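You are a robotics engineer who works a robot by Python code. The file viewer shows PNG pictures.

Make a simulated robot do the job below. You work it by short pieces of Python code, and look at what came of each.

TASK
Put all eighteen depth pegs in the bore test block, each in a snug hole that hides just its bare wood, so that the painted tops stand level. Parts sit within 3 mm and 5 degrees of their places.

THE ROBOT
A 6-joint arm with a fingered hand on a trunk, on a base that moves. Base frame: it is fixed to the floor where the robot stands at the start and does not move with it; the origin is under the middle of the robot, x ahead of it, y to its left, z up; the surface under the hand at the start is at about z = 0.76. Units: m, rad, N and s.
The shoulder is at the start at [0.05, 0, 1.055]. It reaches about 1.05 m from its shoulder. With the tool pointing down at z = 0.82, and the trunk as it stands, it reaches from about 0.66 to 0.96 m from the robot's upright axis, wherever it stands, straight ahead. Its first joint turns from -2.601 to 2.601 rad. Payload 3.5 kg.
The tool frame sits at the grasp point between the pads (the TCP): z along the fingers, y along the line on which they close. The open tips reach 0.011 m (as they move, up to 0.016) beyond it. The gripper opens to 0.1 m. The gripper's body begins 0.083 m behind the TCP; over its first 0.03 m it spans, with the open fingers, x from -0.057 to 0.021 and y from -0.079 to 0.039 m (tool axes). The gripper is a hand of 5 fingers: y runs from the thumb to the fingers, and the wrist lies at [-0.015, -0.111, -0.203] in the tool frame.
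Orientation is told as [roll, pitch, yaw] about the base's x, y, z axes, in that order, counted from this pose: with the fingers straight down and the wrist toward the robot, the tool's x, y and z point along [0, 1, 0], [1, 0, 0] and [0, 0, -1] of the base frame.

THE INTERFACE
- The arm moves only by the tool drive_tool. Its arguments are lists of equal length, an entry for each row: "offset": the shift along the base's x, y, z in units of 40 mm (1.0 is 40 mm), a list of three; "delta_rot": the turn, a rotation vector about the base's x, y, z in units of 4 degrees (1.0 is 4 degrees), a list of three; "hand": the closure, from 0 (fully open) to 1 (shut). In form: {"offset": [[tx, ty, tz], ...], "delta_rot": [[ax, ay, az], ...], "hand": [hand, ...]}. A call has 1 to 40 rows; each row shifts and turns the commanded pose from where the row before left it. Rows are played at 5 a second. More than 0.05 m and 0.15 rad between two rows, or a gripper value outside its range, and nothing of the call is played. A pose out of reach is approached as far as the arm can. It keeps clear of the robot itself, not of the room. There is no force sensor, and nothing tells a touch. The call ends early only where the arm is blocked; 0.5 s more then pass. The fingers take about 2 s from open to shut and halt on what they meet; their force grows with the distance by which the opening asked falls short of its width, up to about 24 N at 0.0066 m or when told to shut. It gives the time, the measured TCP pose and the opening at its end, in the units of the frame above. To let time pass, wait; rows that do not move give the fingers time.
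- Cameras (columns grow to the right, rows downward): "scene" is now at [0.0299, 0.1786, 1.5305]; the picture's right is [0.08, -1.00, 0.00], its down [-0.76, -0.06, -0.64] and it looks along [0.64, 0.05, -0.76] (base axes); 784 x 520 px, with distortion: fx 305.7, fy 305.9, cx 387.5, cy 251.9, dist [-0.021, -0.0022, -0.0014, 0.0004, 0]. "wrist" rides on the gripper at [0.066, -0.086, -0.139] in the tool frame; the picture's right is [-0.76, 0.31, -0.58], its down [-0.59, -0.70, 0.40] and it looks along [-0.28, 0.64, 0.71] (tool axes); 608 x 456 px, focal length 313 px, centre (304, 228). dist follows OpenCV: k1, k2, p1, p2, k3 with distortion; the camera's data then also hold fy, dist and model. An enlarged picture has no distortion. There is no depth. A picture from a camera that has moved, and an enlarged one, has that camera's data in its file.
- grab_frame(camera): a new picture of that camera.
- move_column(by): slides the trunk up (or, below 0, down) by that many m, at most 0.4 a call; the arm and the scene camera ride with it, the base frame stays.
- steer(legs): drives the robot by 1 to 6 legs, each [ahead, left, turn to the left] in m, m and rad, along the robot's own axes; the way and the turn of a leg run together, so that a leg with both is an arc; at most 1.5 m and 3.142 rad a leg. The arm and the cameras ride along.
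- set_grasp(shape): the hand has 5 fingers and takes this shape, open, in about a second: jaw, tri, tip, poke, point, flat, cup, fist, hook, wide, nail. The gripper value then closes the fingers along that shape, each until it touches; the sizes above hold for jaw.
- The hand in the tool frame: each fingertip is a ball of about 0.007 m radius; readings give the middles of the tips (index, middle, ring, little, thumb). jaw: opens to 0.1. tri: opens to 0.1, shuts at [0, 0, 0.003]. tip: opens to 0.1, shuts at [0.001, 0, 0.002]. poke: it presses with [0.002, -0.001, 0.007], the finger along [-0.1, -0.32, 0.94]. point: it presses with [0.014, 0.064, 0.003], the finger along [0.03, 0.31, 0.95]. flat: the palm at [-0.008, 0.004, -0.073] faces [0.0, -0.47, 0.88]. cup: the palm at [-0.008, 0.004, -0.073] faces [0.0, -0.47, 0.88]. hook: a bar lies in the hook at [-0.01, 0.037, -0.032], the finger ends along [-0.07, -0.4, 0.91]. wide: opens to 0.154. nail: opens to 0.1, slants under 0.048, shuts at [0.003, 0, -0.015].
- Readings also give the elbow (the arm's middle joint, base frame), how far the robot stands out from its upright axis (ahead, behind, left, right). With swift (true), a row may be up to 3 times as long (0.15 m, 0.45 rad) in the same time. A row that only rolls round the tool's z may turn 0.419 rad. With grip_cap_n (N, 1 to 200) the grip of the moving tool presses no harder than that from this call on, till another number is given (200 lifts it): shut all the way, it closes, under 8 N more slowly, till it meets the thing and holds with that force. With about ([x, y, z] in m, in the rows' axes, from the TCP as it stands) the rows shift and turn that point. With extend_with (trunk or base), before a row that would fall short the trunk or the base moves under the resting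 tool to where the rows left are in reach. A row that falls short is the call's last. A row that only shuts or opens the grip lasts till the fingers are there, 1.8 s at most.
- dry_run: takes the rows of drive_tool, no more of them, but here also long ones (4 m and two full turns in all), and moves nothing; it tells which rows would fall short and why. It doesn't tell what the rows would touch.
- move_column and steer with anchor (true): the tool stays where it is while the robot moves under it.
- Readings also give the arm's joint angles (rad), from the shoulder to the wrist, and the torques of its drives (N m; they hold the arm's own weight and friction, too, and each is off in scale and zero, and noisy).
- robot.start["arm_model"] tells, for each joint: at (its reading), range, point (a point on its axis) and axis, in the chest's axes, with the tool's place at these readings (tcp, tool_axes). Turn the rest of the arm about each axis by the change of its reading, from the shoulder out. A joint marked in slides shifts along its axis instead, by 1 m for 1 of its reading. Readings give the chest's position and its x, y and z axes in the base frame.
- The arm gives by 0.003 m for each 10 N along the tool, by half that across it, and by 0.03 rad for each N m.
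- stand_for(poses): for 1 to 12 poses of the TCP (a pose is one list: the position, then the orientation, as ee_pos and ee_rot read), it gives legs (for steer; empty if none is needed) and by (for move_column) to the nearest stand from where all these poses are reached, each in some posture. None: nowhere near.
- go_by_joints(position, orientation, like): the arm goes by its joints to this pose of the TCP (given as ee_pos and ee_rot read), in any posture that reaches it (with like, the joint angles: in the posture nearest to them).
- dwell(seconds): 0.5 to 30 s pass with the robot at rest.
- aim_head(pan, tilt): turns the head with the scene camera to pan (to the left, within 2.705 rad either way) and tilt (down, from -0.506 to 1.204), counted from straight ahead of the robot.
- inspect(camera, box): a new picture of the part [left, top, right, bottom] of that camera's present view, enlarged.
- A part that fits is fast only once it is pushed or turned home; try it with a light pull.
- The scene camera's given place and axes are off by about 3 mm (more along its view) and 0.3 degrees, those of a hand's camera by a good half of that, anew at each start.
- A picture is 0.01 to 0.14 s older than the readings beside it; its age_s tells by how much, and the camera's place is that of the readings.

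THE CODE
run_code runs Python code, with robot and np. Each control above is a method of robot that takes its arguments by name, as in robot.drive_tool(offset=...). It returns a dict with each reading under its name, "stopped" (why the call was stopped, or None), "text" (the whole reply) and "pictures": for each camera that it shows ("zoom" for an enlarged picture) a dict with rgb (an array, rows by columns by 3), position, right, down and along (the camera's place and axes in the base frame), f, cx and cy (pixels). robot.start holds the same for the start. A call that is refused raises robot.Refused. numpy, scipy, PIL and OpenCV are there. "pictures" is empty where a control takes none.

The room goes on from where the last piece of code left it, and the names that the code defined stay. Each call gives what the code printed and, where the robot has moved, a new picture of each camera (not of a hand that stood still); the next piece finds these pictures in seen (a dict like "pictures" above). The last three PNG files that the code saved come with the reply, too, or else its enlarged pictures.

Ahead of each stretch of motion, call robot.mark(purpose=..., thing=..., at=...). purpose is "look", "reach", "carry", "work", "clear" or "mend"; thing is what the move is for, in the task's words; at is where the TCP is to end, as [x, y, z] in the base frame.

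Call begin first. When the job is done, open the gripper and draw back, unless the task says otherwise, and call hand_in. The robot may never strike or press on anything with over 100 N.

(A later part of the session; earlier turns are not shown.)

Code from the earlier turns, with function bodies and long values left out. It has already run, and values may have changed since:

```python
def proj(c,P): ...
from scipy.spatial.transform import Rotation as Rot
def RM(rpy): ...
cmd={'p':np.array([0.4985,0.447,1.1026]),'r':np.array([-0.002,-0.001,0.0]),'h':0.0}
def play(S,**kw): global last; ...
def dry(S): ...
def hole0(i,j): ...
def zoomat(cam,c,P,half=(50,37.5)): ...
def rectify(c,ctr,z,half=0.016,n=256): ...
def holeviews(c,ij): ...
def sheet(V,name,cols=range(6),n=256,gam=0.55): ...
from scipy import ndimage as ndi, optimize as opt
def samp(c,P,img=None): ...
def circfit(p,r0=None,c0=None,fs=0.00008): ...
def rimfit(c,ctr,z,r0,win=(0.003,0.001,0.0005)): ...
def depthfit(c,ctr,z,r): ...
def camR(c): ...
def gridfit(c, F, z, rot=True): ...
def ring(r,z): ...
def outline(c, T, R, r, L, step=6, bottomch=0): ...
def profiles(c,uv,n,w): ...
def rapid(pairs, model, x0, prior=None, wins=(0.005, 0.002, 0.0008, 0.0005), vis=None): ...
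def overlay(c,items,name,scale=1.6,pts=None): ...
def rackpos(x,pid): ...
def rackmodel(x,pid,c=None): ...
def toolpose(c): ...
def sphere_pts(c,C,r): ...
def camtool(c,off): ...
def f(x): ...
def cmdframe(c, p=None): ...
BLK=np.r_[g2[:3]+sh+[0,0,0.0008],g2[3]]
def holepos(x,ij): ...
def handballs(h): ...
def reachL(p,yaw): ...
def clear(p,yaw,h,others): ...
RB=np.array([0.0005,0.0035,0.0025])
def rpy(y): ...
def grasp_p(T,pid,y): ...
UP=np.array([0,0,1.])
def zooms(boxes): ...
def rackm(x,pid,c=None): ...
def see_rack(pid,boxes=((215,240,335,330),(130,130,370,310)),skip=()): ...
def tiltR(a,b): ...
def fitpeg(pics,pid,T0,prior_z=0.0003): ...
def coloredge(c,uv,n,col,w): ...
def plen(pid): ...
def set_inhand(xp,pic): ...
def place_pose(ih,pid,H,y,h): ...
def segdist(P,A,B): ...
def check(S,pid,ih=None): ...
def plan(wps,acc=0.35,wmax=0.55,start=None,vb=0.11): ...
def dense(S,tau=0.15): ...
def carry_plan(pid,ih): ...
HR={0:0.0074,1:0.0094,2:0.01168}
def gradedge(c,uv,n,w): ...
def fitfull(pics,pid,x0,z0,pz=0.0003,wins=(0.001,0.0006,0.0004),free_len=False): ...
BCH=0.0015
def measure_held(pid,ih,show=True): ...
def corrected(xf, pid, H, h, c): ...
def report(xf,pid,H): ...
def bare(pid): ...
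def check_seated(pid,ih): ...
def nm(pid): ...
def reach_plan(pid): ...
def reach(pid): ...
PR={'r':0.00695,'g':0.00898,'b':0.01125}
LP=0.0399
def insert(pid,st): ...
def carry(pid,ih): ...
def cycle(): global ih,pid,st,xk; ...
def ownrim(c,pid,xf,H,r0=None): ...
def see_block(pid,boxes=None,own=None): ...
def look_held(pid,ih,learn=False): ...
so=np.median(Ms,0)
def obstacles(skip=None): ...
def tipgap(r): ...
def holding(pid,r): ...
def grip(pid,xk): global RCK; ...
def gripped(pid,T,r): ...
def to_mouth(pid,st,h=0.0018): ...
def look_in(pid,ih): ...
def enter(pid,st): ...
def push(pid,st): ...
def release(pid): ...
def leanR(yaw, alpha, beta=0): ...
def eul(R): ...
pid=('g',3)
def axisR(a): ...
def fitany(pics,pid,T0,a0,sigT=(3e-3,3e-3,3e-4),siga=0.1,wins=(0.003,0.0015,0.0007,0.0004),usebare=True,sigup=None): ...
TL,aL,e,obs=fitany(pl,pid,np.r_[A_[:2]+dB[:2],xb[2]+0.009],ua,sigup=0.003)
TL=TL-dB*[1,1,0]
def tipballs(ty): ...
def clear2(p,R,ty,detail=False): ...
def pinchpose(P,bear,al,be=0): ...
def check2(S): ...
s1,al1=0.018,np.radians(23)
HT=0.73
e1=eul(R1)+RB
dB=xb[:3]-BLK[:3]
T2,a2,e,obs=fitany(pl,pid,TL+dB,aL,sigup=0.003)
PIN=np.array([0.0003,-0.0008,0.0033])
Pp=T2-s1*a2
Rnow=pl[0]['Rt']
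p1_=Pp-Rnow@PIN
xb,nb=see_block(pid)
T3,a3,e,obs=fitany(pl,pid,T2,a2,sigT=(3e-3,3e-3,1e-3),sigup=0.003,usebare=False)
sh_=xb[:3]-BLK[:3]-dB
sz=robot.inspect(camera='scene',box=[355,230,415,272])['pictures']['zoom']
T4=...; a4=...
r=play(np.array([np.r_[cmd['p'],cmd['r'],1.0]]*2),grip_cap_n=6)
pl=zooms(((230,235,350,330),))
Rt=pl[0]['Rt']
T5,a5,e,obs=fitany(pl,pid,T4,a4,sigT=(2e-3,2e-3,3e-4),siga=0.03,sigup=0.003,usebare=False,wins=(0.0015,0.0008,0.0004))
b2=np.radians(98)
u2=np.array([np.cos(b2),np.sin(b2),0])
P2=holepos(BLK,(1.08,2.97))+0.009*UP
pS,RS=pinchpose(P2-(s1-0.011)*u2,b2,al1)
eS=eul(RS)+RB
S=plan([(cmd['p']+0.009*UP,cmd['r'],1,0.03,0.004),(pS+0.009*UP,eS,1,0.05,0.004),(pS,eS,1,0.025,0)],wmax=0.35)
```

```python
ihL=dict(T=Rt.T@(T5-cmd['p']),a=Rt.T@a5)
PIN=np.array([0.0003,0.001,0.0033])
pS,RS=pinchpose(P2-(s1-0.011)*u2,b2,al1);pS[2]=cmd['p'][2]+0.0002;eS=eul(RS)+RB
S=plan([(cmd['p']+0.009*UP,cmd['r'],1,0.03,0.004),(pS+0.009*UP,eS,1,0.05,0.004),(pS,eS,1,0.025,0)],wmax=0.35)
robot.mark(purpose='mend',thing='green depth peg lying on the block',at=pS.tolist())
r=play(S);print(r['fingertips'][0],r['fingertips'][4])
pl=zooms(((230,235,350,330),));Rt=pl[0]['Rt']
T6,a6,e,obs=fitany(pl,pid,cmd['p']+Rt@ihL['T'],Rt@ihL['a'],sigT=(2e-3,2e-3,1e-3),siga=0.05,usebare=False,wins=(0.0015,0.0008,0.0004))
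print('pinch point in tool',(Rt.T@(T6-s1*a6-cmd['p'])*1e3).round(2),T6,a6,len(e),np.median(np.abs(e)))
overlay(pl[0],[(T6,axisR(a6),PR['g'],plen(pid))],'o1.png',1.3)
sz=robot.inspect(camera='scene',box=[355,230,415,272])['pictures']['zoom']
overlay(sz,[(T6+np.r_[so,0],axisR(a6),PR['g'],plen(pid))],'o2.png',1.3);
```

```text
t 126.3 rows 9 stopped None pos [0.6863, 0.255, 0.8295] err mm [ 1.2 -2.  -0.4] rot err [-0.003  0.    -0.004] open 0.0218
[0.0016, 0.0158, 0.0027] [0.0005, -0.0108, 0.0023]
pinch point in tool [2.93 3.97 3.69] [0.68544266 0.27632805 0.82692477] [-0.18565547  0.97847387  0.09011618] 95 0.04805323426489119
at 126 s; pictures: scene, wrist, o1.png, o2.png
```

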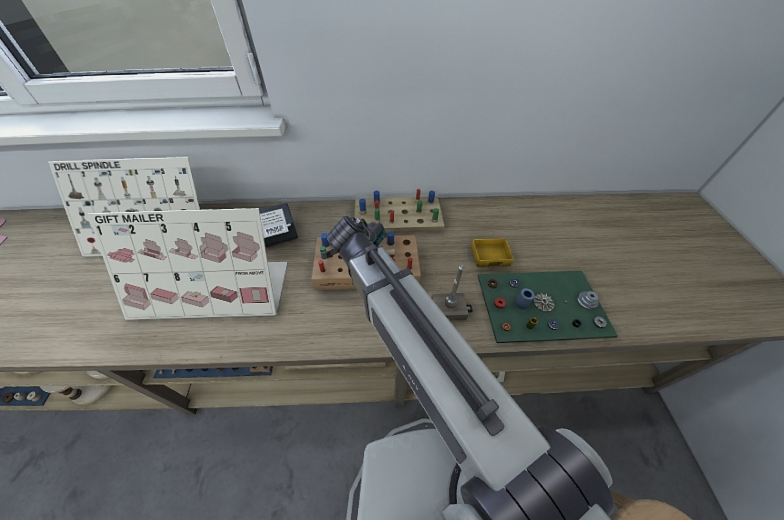

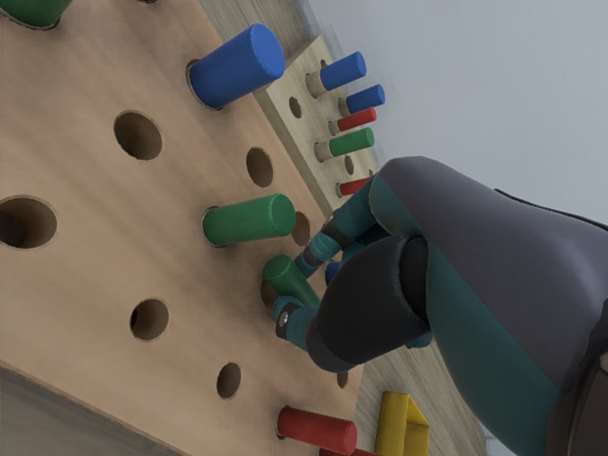

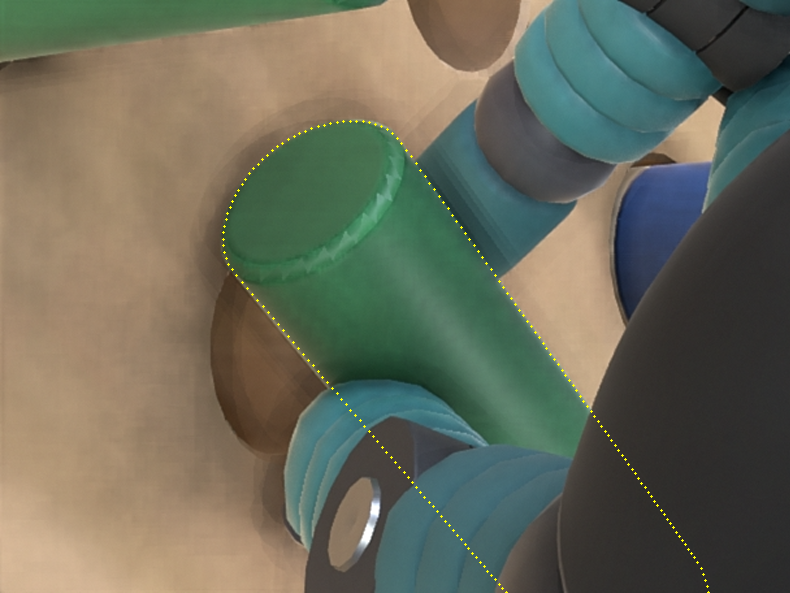

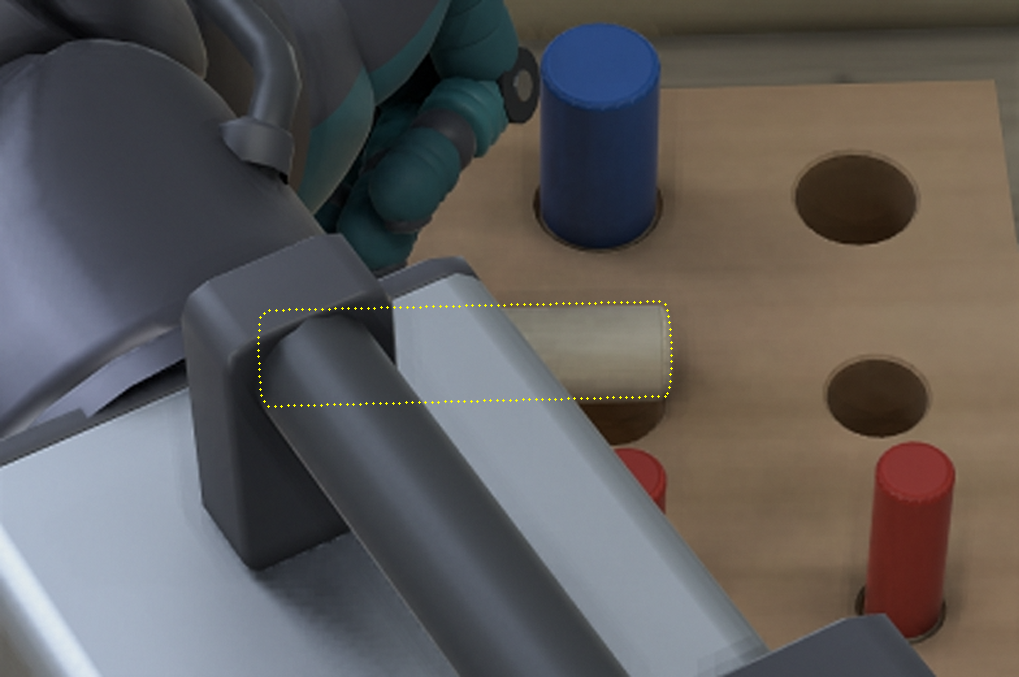

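```python
def fitany(pics,pid,T0,a0,sigT=(3e-3,3e-3,3e-4),siga=0.1,wins=(0.002,0.001,0.0006,0.0004),sigup=None,minw=2.5):
    r_=PR[pid[0]];L=plen(pid);Rb=axisR(a0);x=np.r_[T0,0,0];x0=x.copy()
    RR=lambda x:Rb@tiltR(x[3],x[4])
    for wi,wm in enumerate(wins):
        obs=[]
        for c in pics:
            T=x[:3];R=RR(x);dist=(T-c['position'])@c['along'];w=max(minw,wm*c['f']/dist)
            Pm,n=outline(c,T,R,r_,LP);uv=proj(c,Pm@R.T+T);e,ok=coloredge(c,uv,n,pid[0],w)
            if 'mask' in c: ok&=c['mask'](uv)
            obs.append((c,Pm[ok],n[ok],uv[ok]+e[ok,None]*n[ok],dist/c['f']*1e3))
            Pm,n=outline(c,T,R,r_,L,bottomch=BCH);kk=Pm[:,2]<-LP-0.003;Pm=Pm[kk];n=n[kk]
            if len(Pm):
                uv=proj(c,Pm@R.T+T);e,ok=gradedge(c,uv,n,w)
                if 'mask' in c: ok&=c['mask'](uv)
                obs.append((c,Pm[ok],n[ok],uv[ok]+e[ok,None]*n[ok],dist/c['f']*1e3))
        fs=max(wm*1e3/5,0.1)
        def res(x):
            R=RR(x);return np.concatenate([((proj(c,Pm@R.T+x[:3])-m)*n).sum(1)*s for c,Pm,n,m,s in obs])
        def f(x):
            e=res(x);pr=np.r_[(x[:3]-x0[:3])/np.array(sigT),x[3:]/siga]*0.3
            if sigup: pr=np.r_[pr,RR(x)[2,2]/sigup*0.3]
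            return np.r_[np.sign(e)*fs*np.sqrt(np.log1p((e/fs)**2)),pr]
        x=opt.least_squares(f,x,x_scale=1e-3).x
    return x[:3],RR(x)[:,2],res(x),obs
def scene_view(box,xb,holes):
    c=dict(robot.inspect(camera='scene',box=list(box))['pictures']['zoom']);M=[]
    for ij in holes:
        Hh=holepos(xb,ij)-0.0008*UP;o=rimfit(c,Hh[:2]+so,Hh[2],HR[ij[0]],win=(0.002,0.001,0.0006))
        if o is not None and o[2]>0.35: M.append(o[0]-Hh[:2])
    print('scene offsets',(np.array(M)*1e3).round(2).tolist())
    c['position']=c['position']-np.r_[np.median(M,0) if M else so,0];return c
xb,nb=see_block(pid)
sv=scene_view((355,230,425,277),xb,[(1,5),(2,5)])
T6,a6,e,obs=fitany([pl[0],sv],pid,T6,np.r_[a6[:2],0]/np.linalg.norm(a6[:2]),sigT=(2e-3,2e-3,2e-3),siga=0.05,sigup=0.02)
print('pinch point in tool',(Rt.T@(T6-s1*a6-cmd['p'])*1e3).round(2),T6,'over block',T6[2]-xb[2],a6,[len(o[1]) for o in obs],np.median(np.abs(e)))
overlay(pl[0],[(T6,axisR(a6),PR['g'],plen(pid))],'o1.png',1.3);overlay(sv,[(T6,axisR(a6),PR['g'],plen(pid))],'o2.png',1.3);
```

```text
block from 5 holes: shift mm [ 0.68  0.78 -0.2 ] yaw 0.1197 res 1.57
scene offsets [[-0.97, -0.23], [-0.91, -0.2]]
pinch point in tool [3.15 2.33 1.71] [0.68486104 0.27733808 0.82731853] over block 0.00969590631771855 [-0.1208527   0.99255948  0.01484264] [85, 0, 0, 32] 0.06504678297405446
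at 126 s; pictures: o1.png, o2.png
```

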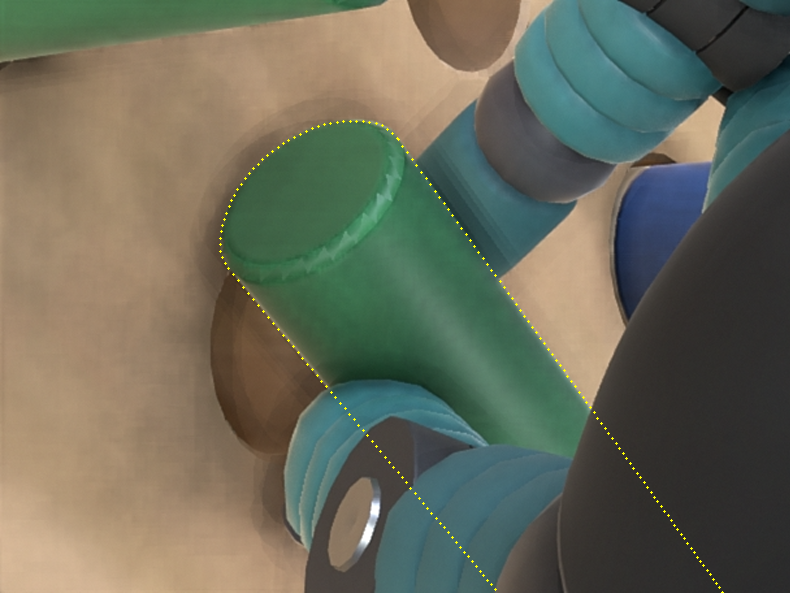

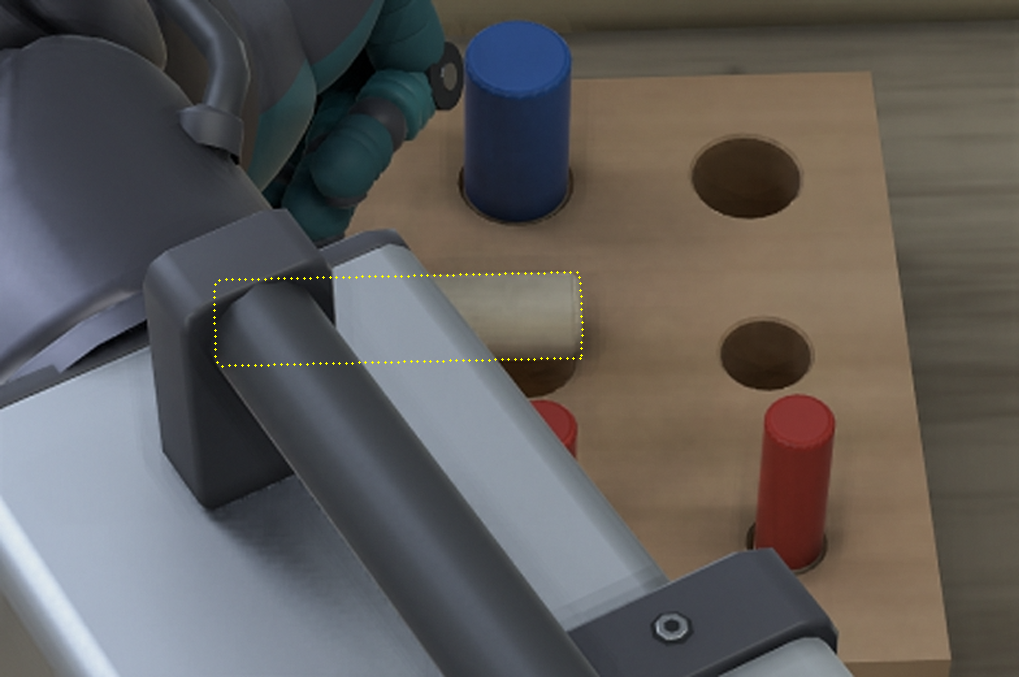

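```python
PIN=np.array([0.0003,0.0012,0.0033]);s2=0.011;al2=np.radians(47)
a6f=np.r_[a6[:2],0]/np.linalg.norm(a6[:2]);b6=np.arctan2(a6[1],a6[0])
Pp=T6-s2*a6f;Pp[2]=xb[2]+0.009
p2_,R2=pinchpose(Pp,b2,al2);e2=eul(R2)+RB
HT=0.72
r=play(np.r_[cmd['p'],cmd['r'],HT][None]);print(r['fingertips'][0],r['fingertips'][4])
pl=zooms(((230,235,350,330),));Rt=pl[0]['Rt'];sv=scene_view((355,230,425,277),xb,[(1,5),(2,5)])
T7,a7,e,obs=fitany([pl[0],sv],pid,np.r_[T6[:2],xb[2]+0.009],a6f,sigT=(2e-3,2e-3,5e-4),siga=0.05,sigup=0.003)
print('pinch point in tool',(Rt.T@(T7-s1*a7-cmd['p'])*1e3).round(2),(T7-T6)*1e3,a7,[len(o[1]) for o in obs],np.median(np.abs(e)))
a7[2]=0;Pp=T7-s2*a7;Pp[2]=xb[2]+0.009;b7=np.arctan2(a7[1],a7[0])
p2_,R2=pinchpose(Pp,b7,al2);e2=eul(R2)+RB
S=plan([((cmd['p']+p2_)/2+0.0015*UP,(cmd['r']+e2)/2,HT,0.03,0.003),(p2_,e2,HT,0.03,0)],wmax=0.35);check2(S);print(len(S),np.degrees(b7));print(dry(S))
```

```text
t 127.6 rows 1 stopped None pos [0.6867, 0.255, 0.8295] err mm [ 1.6 -2.  -0.4] rot err [-0.001  0.    -0.004] open 0.0244
[0.0002, 0.0177, 0.0027] [0.0004, -0.0142, 0.002]
scene offsets [[-0.98, -0.22], [-0.92, -0.18]]
pinch point in tool [3.57 1.86 2.12] [-0.48720034  0.15614143 -0.80699901] [-0.12040842  0.99272442  0.00019106] [86, 0, 0, 32] 0.08756179871923454
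clear (np.float64(0.011133840697853715), ([0.675, 0.311, 0.858], 5)) reach 0.541 0.591
7 96.91567428201928
every row is in reach
fingertips at the last pose, as now bent (base frame): [[0.703, 0.268, 0.826], [0.668, 0.29, 0.863], [0.666, 0.285, 0.88], [0.666, 0.285, 0.892], [0.672, 0.264, 0.828]]
at 128 s; pictures: scene, wrist, 369_zoom.png, 370_zoom.png
```

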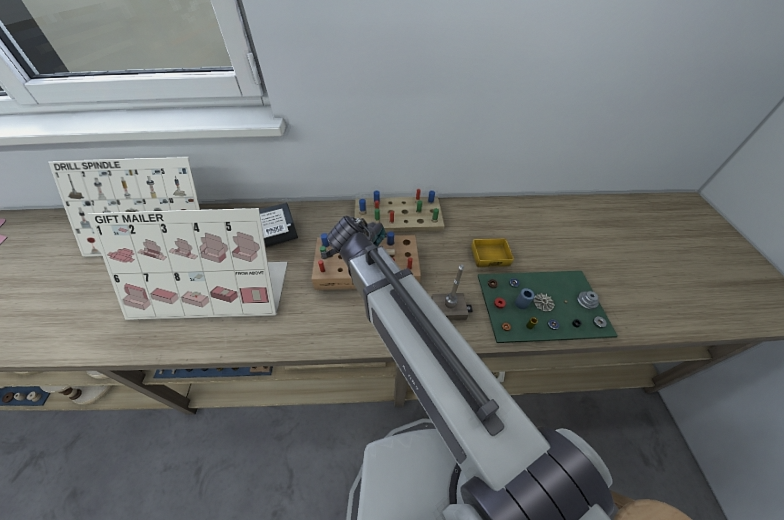

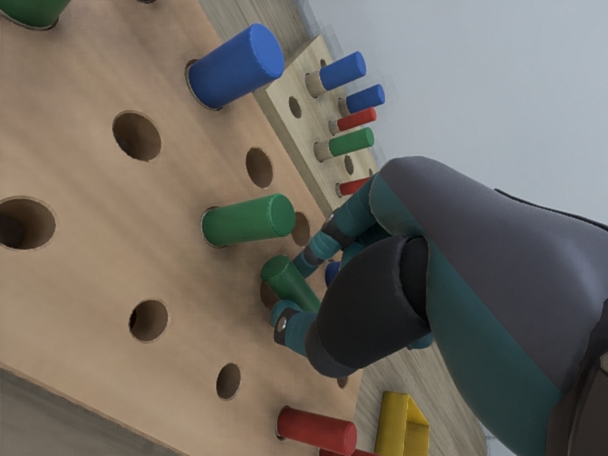

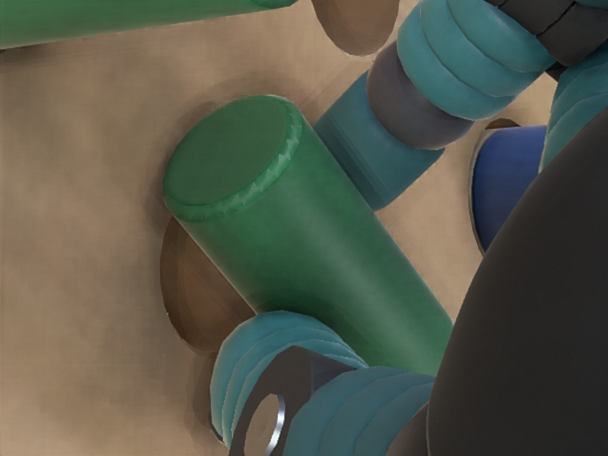

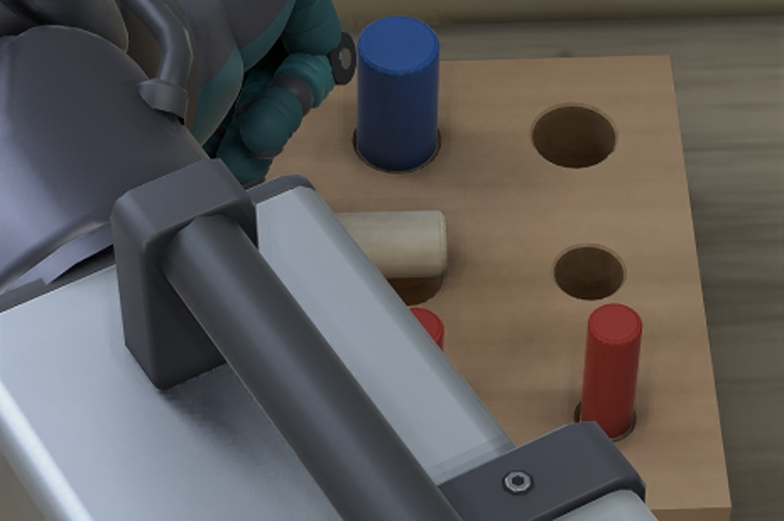

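```python
HT=0.69
S0=np.array([np.r_[cmd['p']+0.0025*UP,cmd['r'],HT]]*3)
r=play(S0);print(r['fingertips'][0],r['fingertips'][4])
if r['fingertips'][0][1]-r['fingertips'][4][1]>0.037:
    S=plan([((cmd['p']+p2_)/2+0.0025*UP,(cmd['r']+e2)/2,HT,0.03,0.003),(p2_+0.0012*UP,e2,HT,0.03,0)],wmax=0.35);assert check2(S)>0.006
    robot.mark(purpose='mend',thing='green depth peg lying on the block',at=p2_.tolist())
    r=play(S);print(r['fingertips'][0],r['fingertips'][4])
    xb,nb=see_block(pid)
    pl=zooms(((230,235,350,330),));Rt=pl[0]['Rt'];sv=scene_view((355,230,425,277),xb,[(1,5),(2,5)])
    T8,a8,e,obs=fitany([pl[0],sv],pid,np.r_[T7[:2],xb[2]+0.009],a7,sigT=(2e-3,2e-3,5e-4),siga=0.05,sigup=0.003)
    print('pinch point in tool',(Rt.T@(T8-s2*a8-cmd['p'])*1e3).round(2),(T8-T7)*1e3,a8,[len(o[1]) for o in obs],np.median(np.abs(e)))
    overlay(pl[0],[(T8,axisR(a8),PR['g'],plen(pid))],'o1.png',1.3,np.vstack([sphere_pts(pl[0],cmd['p']+Rt@np.array(r['fingertips'][k]),0.007) for k in (0,4)]));overlay(sv,[(T8,axisR(a8),PR['g'],plen(pid))],'o2.png',1.3);
```

```text
t 128.7 rows 3 stopped None pos [0.6872, 0.2556, 0.8321] err mm [ 2.1 -1.4 -0.3] rot err [-0.001  0.    -0.004] open 0.0265
[0.0009, 0.0224, 0.0036] [-0.0007, -0.023, 0.0038]
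clear (np.float64(0.011761393480976472), ([0.675, 0.311, 0.858], 5)) reach 0.541 0.591
t 130.5 rows 7 stopped None pos [0.6859, 0.2675, 0.8303] err mm [ 1.7 -1.1  0. ] rot err [-0.003  0.    -0.   ] open 0.0264
[0.0009, 0.0224, 0.0036] [-0.0007, -0.023, 0.0038]
block from 5 holes: shift mm [-0.39  0.05 -0.94] yaw 0.1212 res 5.79
scene offsets [[0.76, 0.54], [0.87, 0.49]]
pinch point in tool [ 1.3  -0.75  4.92] [-1.98621967 -0.77960328 -0.49022905] [-0.13007468  0.99150396  0.00068693] [78, 3, 59, 33] 0.06192674698943218
at 130 s; pictures: scene, wrist, o1.png, o2.png
```

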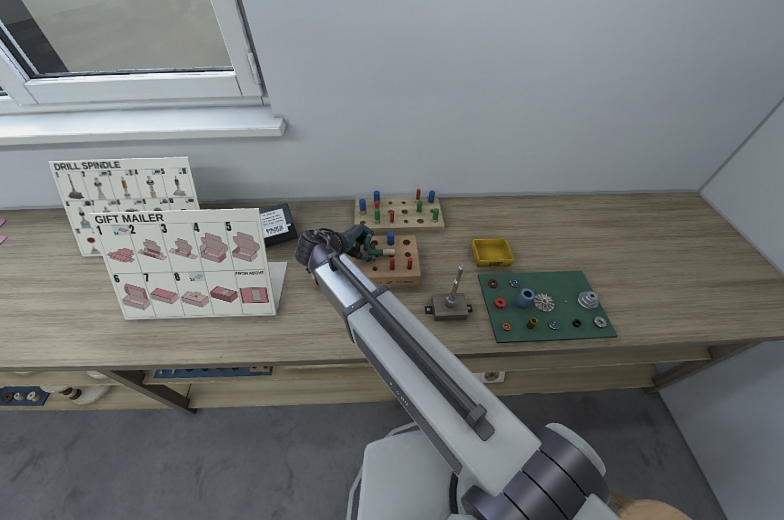

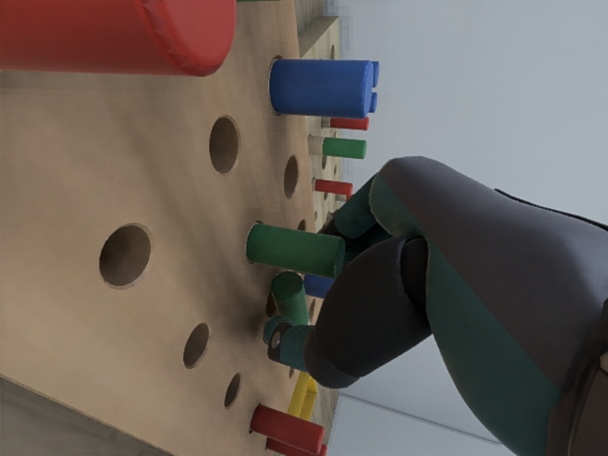

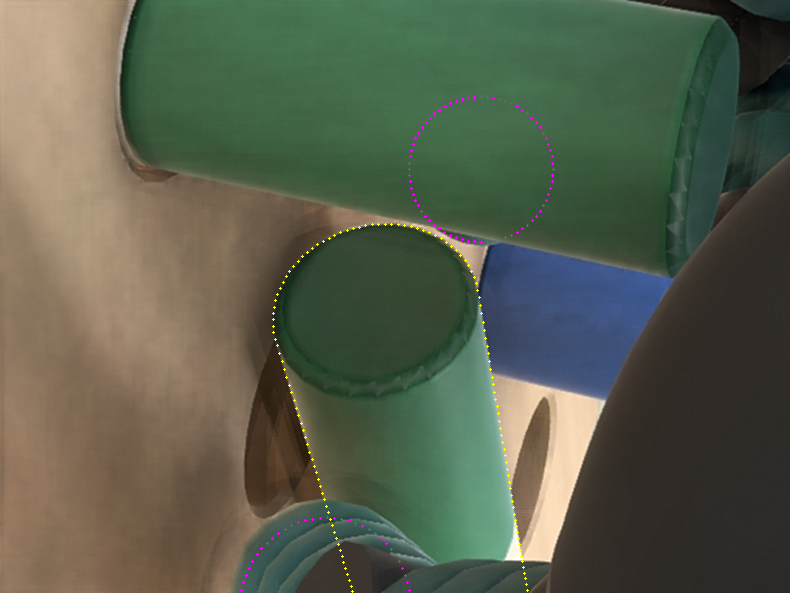

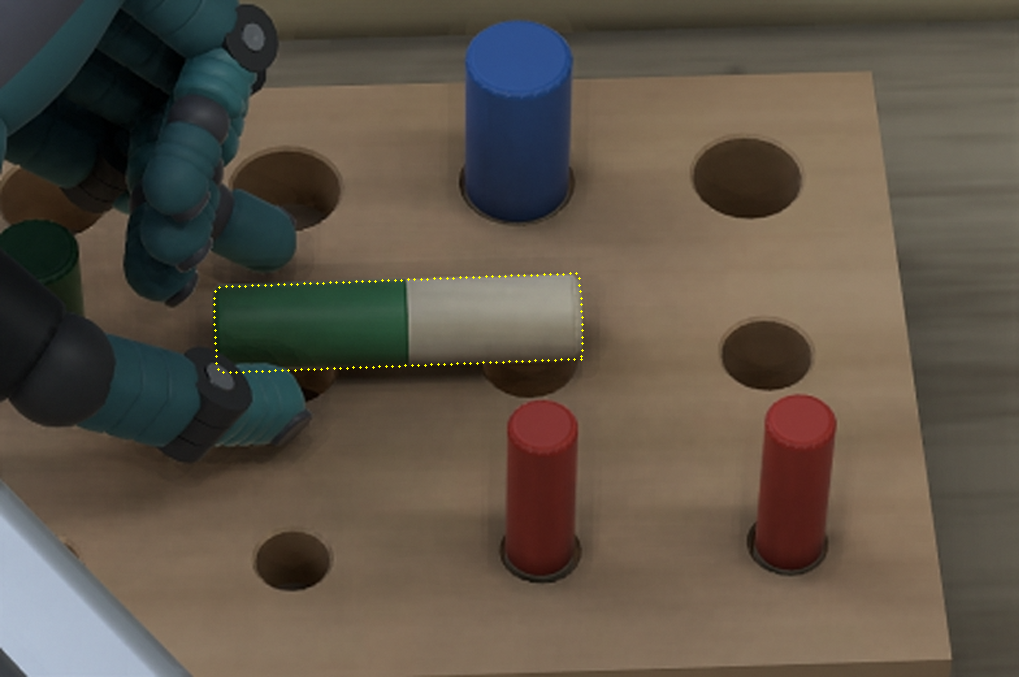

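```python
p=cmd['p']-0.0014*UP-0.0015*Rt[:,1]
r=play(np.array([np.r_[p,cmd['r'],HT],np.r_[p,cmd['r'],HT],np.r_[p,cmd['r'],1.0],np.r_[p,cmd['r'],1.0],np.r_[p,cmd['r'],1.0]]),grip_cap_n=6);print(r['fingertips'][0],r['fingertips'][4])
xb,nb=see_block(pid)
pl=zooms(((230,235,350,330),));Rt=pl[0]['Rt'];sv=scene_view((355,230,425,277),xb,[(1,5),(2,5)])
T9,a9,e,obs=fitany([pl[0],sv],pid,T8,a8,sigT=(2e-3,2e-3,2e-3),siga=0.05,sigup=0.02)
print('pinch point in tool',(Rt.T@(T9-s2*a9-cmd['p'])*1e3).round(2),(T9-T8)*1e3,a9,[len(o[1]) for o in obs],np.median(np.abs(e)))
overlay(pl[0],[(T9,axisR(a9),PR['g'],plen(pid))],'o1.png',1.3,np.vstack([sphere_pts(pl[0],cmd['p']+Rt@np.array(r['fingertips'][k]),0.007) for k in (0,4)]));overlay(sv,[(T9,axisR(a9),PR['g'],plen(pid))],'o2.png',1.3);
```

```text
t 132.3 rows 5 stopped None pos [0.6849, 0.2663, 0.8302] err mm [ 2.1 -2.1  1.3] rot err [-0.003  0.002 -0.   ] open 0.0194
[0.0006, 0.0145, 0.0027] [-0.0006, -0.0125, 0.0027]
block from 3 holes: shift mm [-0.07  0.09 -0.53] yaw 0.1194 res 0.73
scene offsets [[0.15, 0.46], [0.25, 0.52]]
pinch point in tool [-0.09  1.58  3.71] [1.10997287 0.09555445 0.49626768] [-0.10444307  0.99450531  0.00712954] [50, 0, 56, 32] 0.06837246161274102
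at 132 s; pictures: scene, wrist, o1.png, o2.png
```

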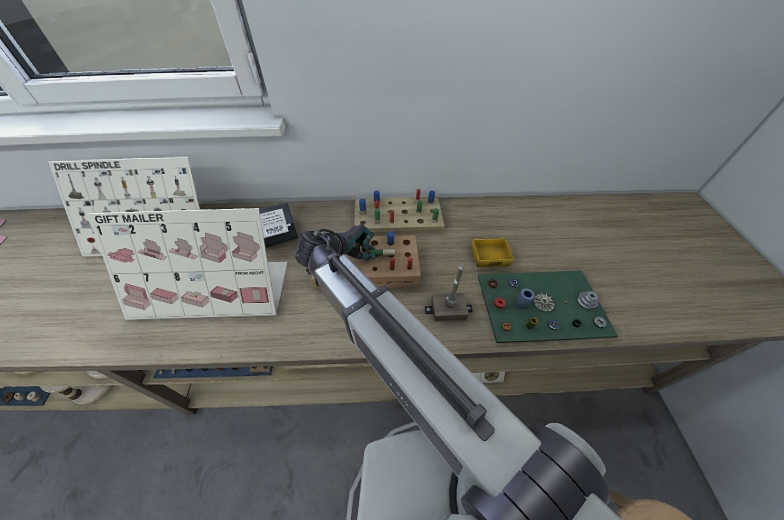

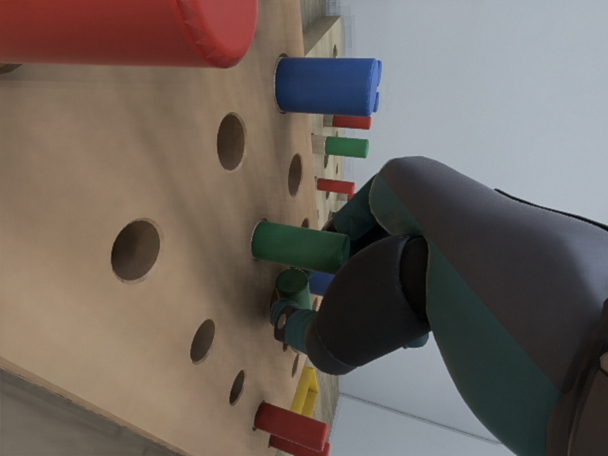

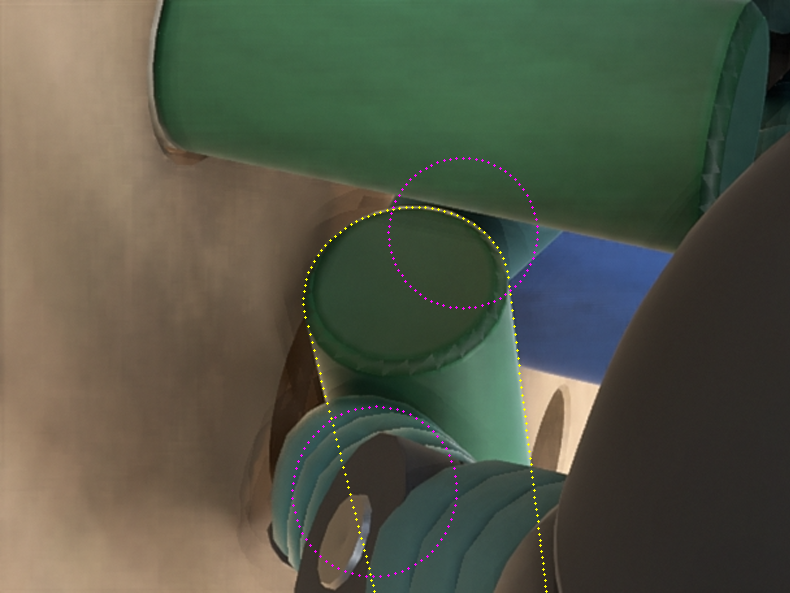

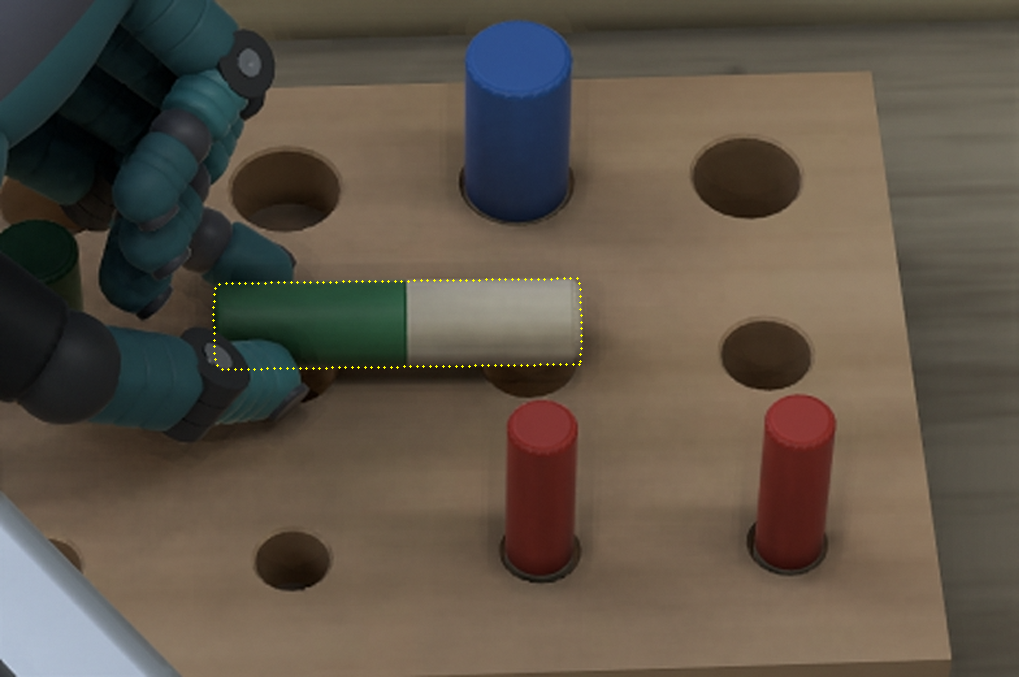

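```python
LYING=[]
ihL=dict(T=Rt.T@(T9-cmd['p']),a=Rt.T@a9);L_=plen(pid)
Ft=ihL['T']-L_*ihL['a'];F0=T9-L_*a9;H=holepos(BLK,(1,4))
yw0=b7-np.pi/2;yw1=np.radians(33)
Rend=leanR(yw1,al2-np.pi/2);Rfix=Rot.from_rotvec(np.cross(Rend@ihL['a'],UP))
wps=[(cmd['p']+0.008*UP,cmd['r'],1,0.03,0.004)]
for t_ in np.linspace(0,1,11)[1:]:
    R=Rot.from_rotvec(Rfix.as_rotvec()*t_).as_matrix()@leanR(yw0+(yw1-yw0)*max(0,(t_-0.35)/0.65),al2-t_*np.pi/2)
    Fp=(F0+0.008*UP)*(1-t_)+(H+0.008*UP)*t_+0.006*np.sin(np.pi*t_)*UP
    wps.append((Fp-R@Ft,eul(R)+RB,1,0.06,0))
S=plan(wps,wmax=0.45);m=check2(S);print(len(S),dry(S))
print([clear2(q[:3],RM(q[3:6]-RB),0.015,True)[0].round(3).item() for q in S])
assert m>0.006
robot.mark(purpose='mend',thing=nm(pid),at=S[-1,:3].tolist())
r=play(S);print(r['fingertips'][0],r['fingertips'][4])
xb,nb=see_block(pid)
pl=zooms(((230,235,350,330),));Rt=pl[0]['Rt'];sv=scene_view((352,212,422,277),xb,[(1,3),(2,3),(0,3),(2,2)])
Tq,aq,e,obs=fitany([pl[0],sv],pid,cmd['p']+Rt@ihL['T'],Rt@ihL['a'],sigT=(3e-3,3e-3,3e-3),siga=0.1,wins=(0.004,0.002,0.001,0.0006,0.0004))
H=holepos(xb,(1,4))
print('pinch point in tool',(Rt.T@(Tq-s2*aq-cmd['p'])*1e3).round(2),aq,'foot',((Tq-L_*aq-H)*1e3).round(2),[len(o[1]) for o in obs],np.median(np.abs(e)))
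overlay(pl[0],[(Tq,axisR(aq),PR['g'],plen(pid))],'o1.png',1.3);overlay(sv,[(Tq,axisR(aq),PR['g'],plen(pid))],'o2.png',1.6);
```

```text
clear (np.float64(0.012342561847261672), ([0.675, 0.311, 0.858], 5)) reach 0.49 0.59
20 every row is in reach
fingertips at the last pose, as now bent (base frame): [[0.7, 0.217, 0.892], [0.694, 0.171, 0.916], [0.699, 0.156, 0.913], [0.707, 0.145, 0.913], [0.677, 0.201, 0.892]]
[0.014, 0.017, 0.021, 0.025, 0.029, 0.034, 0.037, 0.041, 0.044, 0.042, 0.04, 0.038, 0.037, 0.036, 0.036, 0.035, 0.035, 0.035, 0.036, 0.03]
t 136.6 rows 20 stopped None pos [0.6886, 0.2061, 0.893] err mm [ 1.3 -2.4 -0.5] rot err [-0.002  0.001  0.   ] open 0.019
[0.0006, 0.0145, 0.0027] [-0.0006, -0.0125, 0.0027]
block from 5 holes: shift mm [0.05 0.82 1.04] yaw 0.1196 res 1.05
scene offsets [[-1.36, -0.1], [-1.31, -0.07], [-1.37, -0.13], [-1.35, 0.04]]
pinch point in tool [-0.14  1.59  4.19] [0.00125441 0.00606362 0.99998083] foot [-0.29 -0.98  6.56] [55, 0, 40, 27] 0.04058229662070274
at 137 s; pictures: scene, wrist, o1.png, o2.png
```

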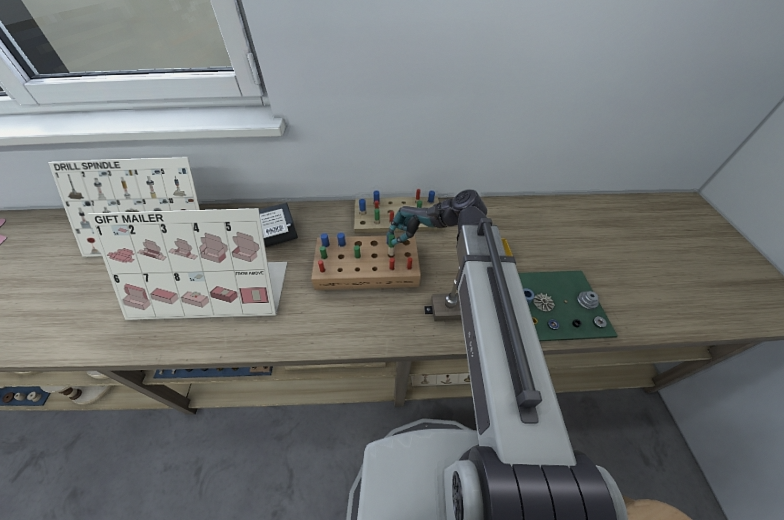

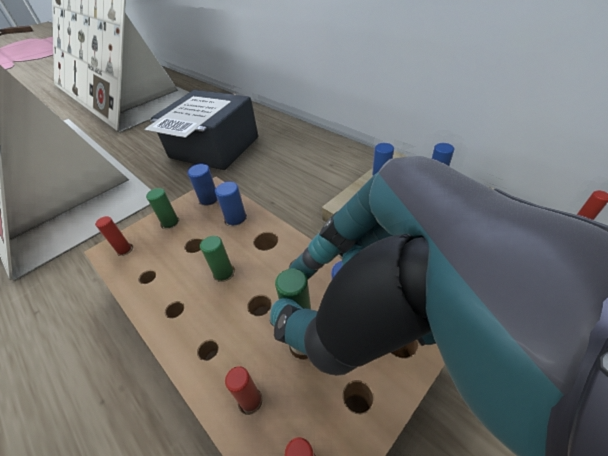

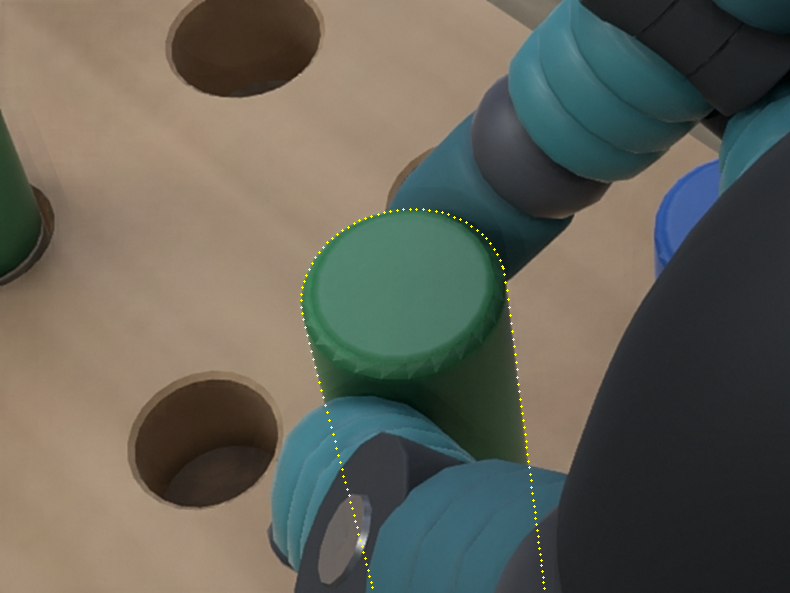

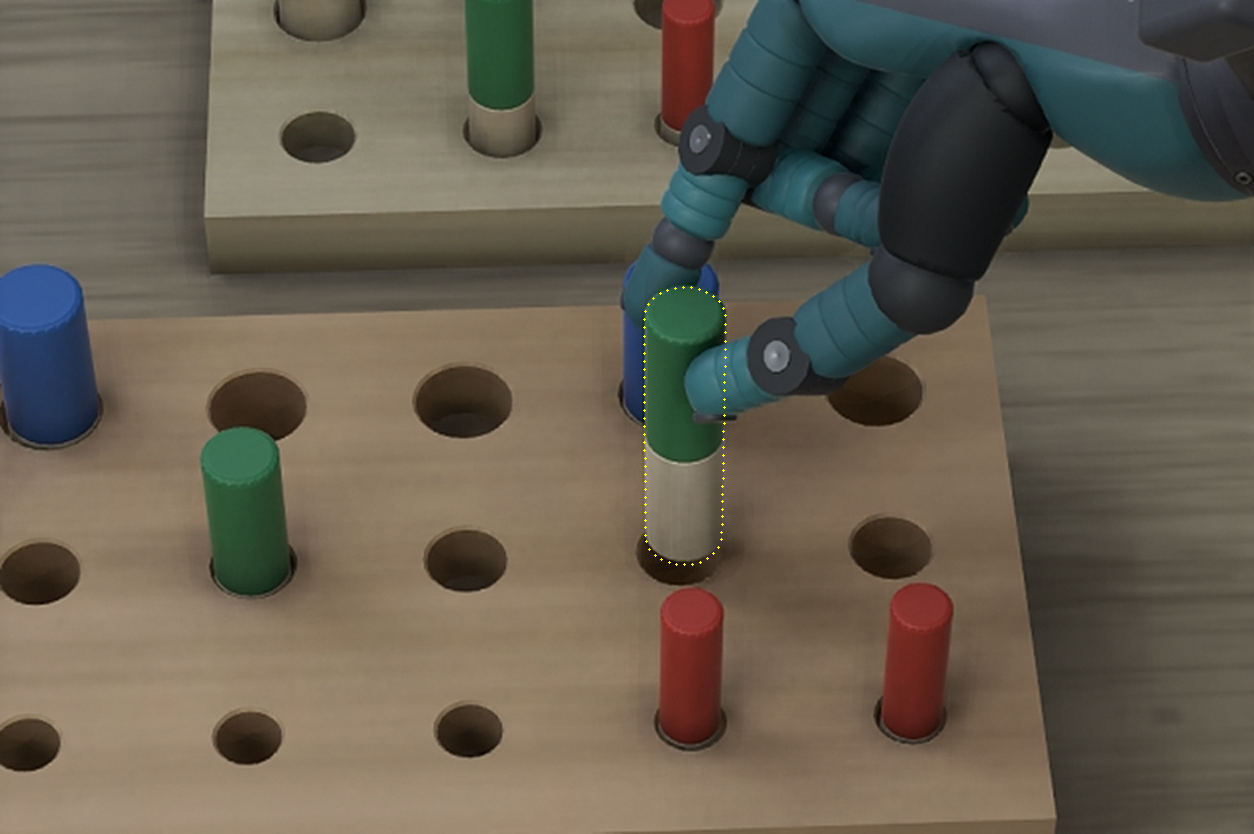

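```python
def look_lean(ihL,wins=(0.002,0.001,0.0006,0.0004)):
    xb,nb=see_block(pid)
    pl=zooms(((250,255,350,330),(255,320,355,395)));Rt=pl[0]['Rt'];sv=scene_view((358,222,412,266),xb,[(1,3),(2,3),(1,5)])
    Tq,aq,e,obs=fitany(pl+[sv],pid,cmd['p']+Rt@ihL['T'],Rt@ihL['a'],sigT=(3e-3,3e-3,3e-3),siga=0.1,wins=wins)
    H=holepos(xb,(1,4));d=Tq-L_*aq-H
    print('pinch point in tool',(Rt.T@(Tq-s2*aq-cmd['p'])*1e3).round(2),aq.round(4),'foot',(d*1e3).round(2),[len(o[1]) for o in obs],np.median(np.abs(e)).round(3))
    overlay(pl[1],[(Tq,axisR(aq),PR['g'],plen(pid))],'o1.png',1.3,proj(pl[1],ring(0.0102,0)+H));overlay(sv,[(Tq,axisR(aq),PR['g'],plen(pid))],'o2.png',1.6,proj(sv,ring(0.0102,0)+H))
    return dict(T=Rt.T@(Tq-cmd['p']),a=Rt.T@aq),d,aq
ihL=dict(T=Rt.T@(Tq-cmd['p']),a=Rt.T@aq)
ihL,d,aq=look_lean(ihL)
p=cmd['p']-d+0.0018*UP
r=play(plan([(p,cmd['r'],1,0.015,0)]))
ihL,d,aq=look_lean(ihL)
```

```text
block from 5 holes: shift mm [0.05 0.82 1.04] yaw 0.1196 res 1.05
scene offsets [[-1.3, -0.08], [-1.28, -0.07], [-1.42, -0.26]]
pinch point in tool [-0.04  1.54  4.05] [0.0048 0.0057 1.    ] foot [-0.56 -1.    6.73] [69, 0, 0, 18, 59, 39] 0.049
t 137.4 rows 2 stopped None pos [0.6897, 0.2076, 0.8891] err mm [ 1.8 -1.9  0.5] rot err [-0.001  0.005 -0.001] open 0.019
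block from 5 holes: shift mm [ 0.03  0.54 -0.05] yaw 0.1179 res 1.19
scene offsets [[-0.49, 0.35], [-0.41, 0.46], [-0.45, 0.04]]
pinch point in tool [0.04 1.34 3.78] [0.0054 0.0058 1.    ] foot [-0.12  0.06  3.14] [69, 0, 0, 18, 58, 36] 0.05
at 137 s; pictures: scene, wrist, o1.png, o2.png
```

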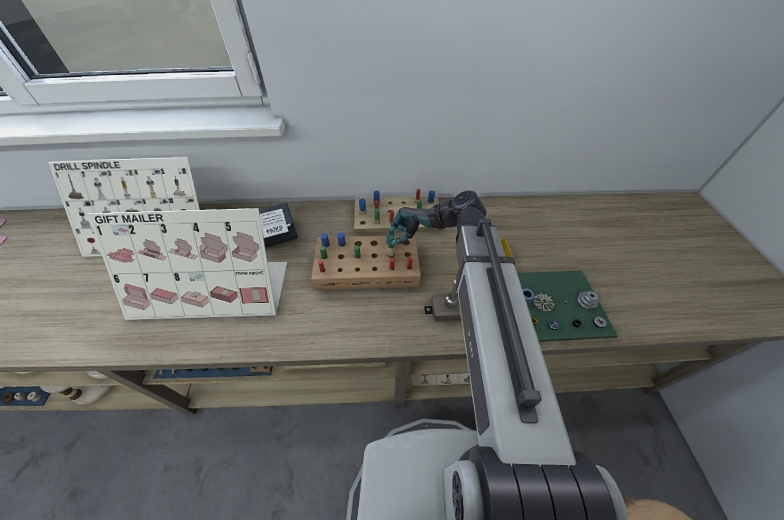

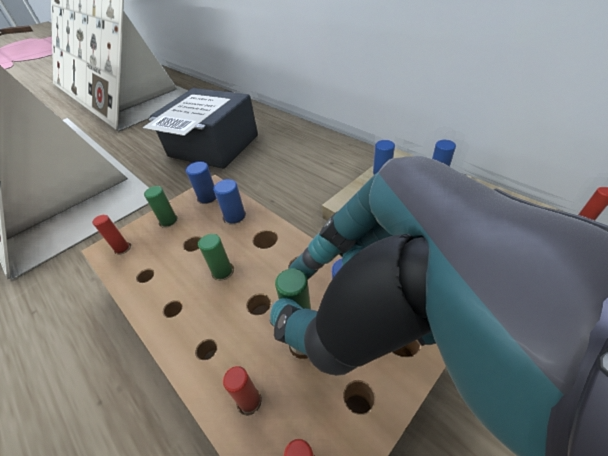

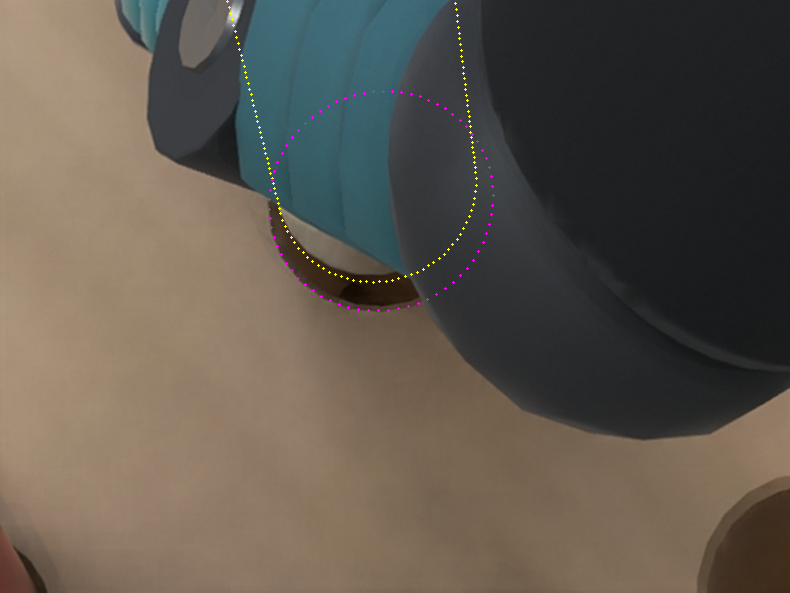

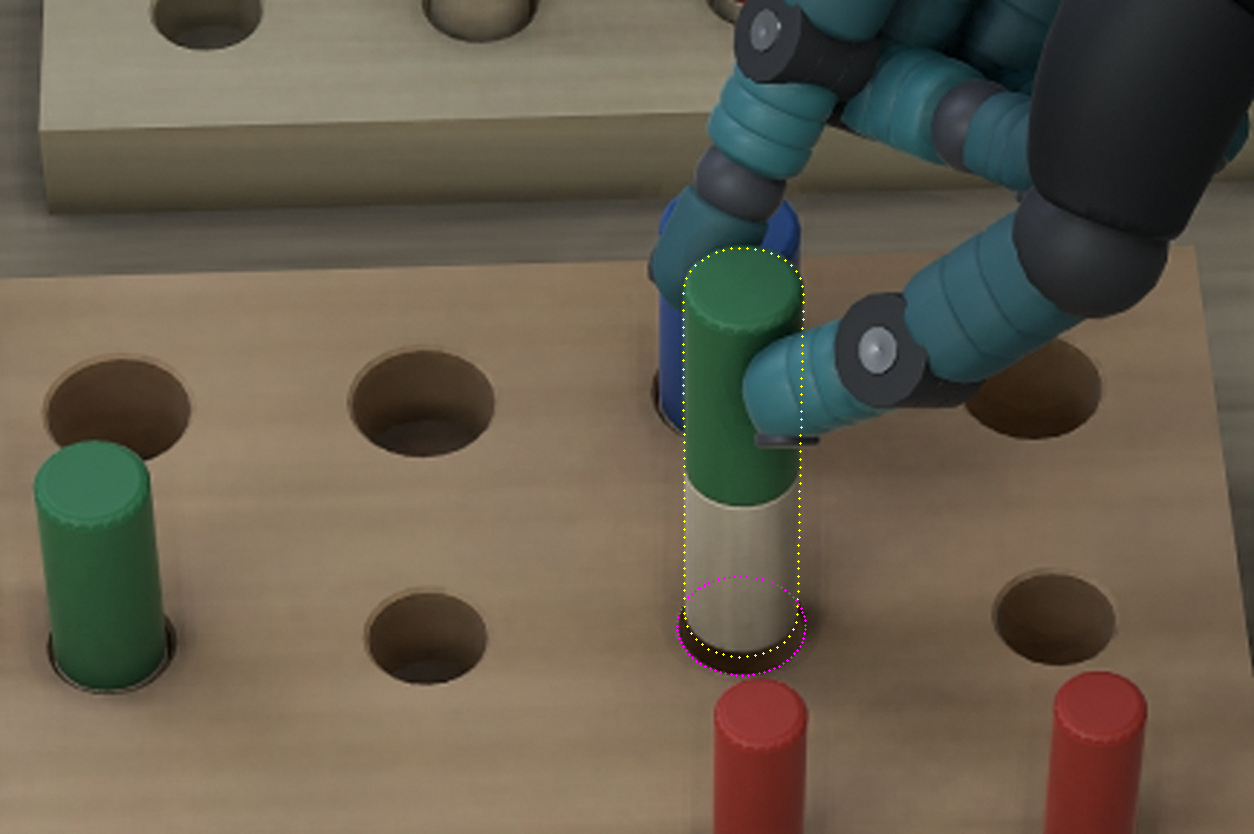

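```python
p0=cmd['p']-[d[0],d[1],0];ih0=ihL
r=play(np.array([np.r_[p0-h*UP,cmd['r'],1] for h in (0.002,0.004,0.006,0.008)]))
ihL,d,aq=look_lean(ihL);print('slip',(ihL['T']-ih0['T'])*1e3,ihL['a']-ih0['a'],r['fingertips'][0],r['fingertips'][4])
for dz in (0.008,0.012,0.016): print(dz,clear2(cmd['p']-dz*UP,RM(cmd['r']-RB),0.021,True))
```

```text
t 138.5 rows 4 stopped None pos [0.6898, 0.2077, 0.881] err mm [ 1.8 -1.7  0.4] rot err [-0.001  0.005 -0.001] open 0.019
block from 5 holes: shift mm [-0.29  1.21 -0.31] yaw 0.1198 res 0.97
scene offsets [[0.15, -0.39], [0.26, -0.36], [0.0, -0.76]]
pinch point in tool [-0.02  1.37  3.84] [-0.0008  0.004   1.    ] foot [ 0.76 -0.54 -4.68] [68, 0, 0, 4, 57, 19] 0.055
slip [-0.04224364 -0.03413914  0.0723213 ] [ 0.00178802 -0.00621444  0.00149826] [0.0006, 0.0145, 0.0027] [-0.0006, -0.0125, 0.0027]
0.008 (np.float64(0.01338887304333053), ([0.555, 0.037, 0.957], 49))
0.012 (np.float64(0.010248688753908483), ([0.555, 0.037, 0.957], 49))
0.016 (np.float64(0.007115144816652846), ([0.555, 0.037, 0.957], 49))
at 139 s; pictures: scene, wrist, o1.png, o2.png
```

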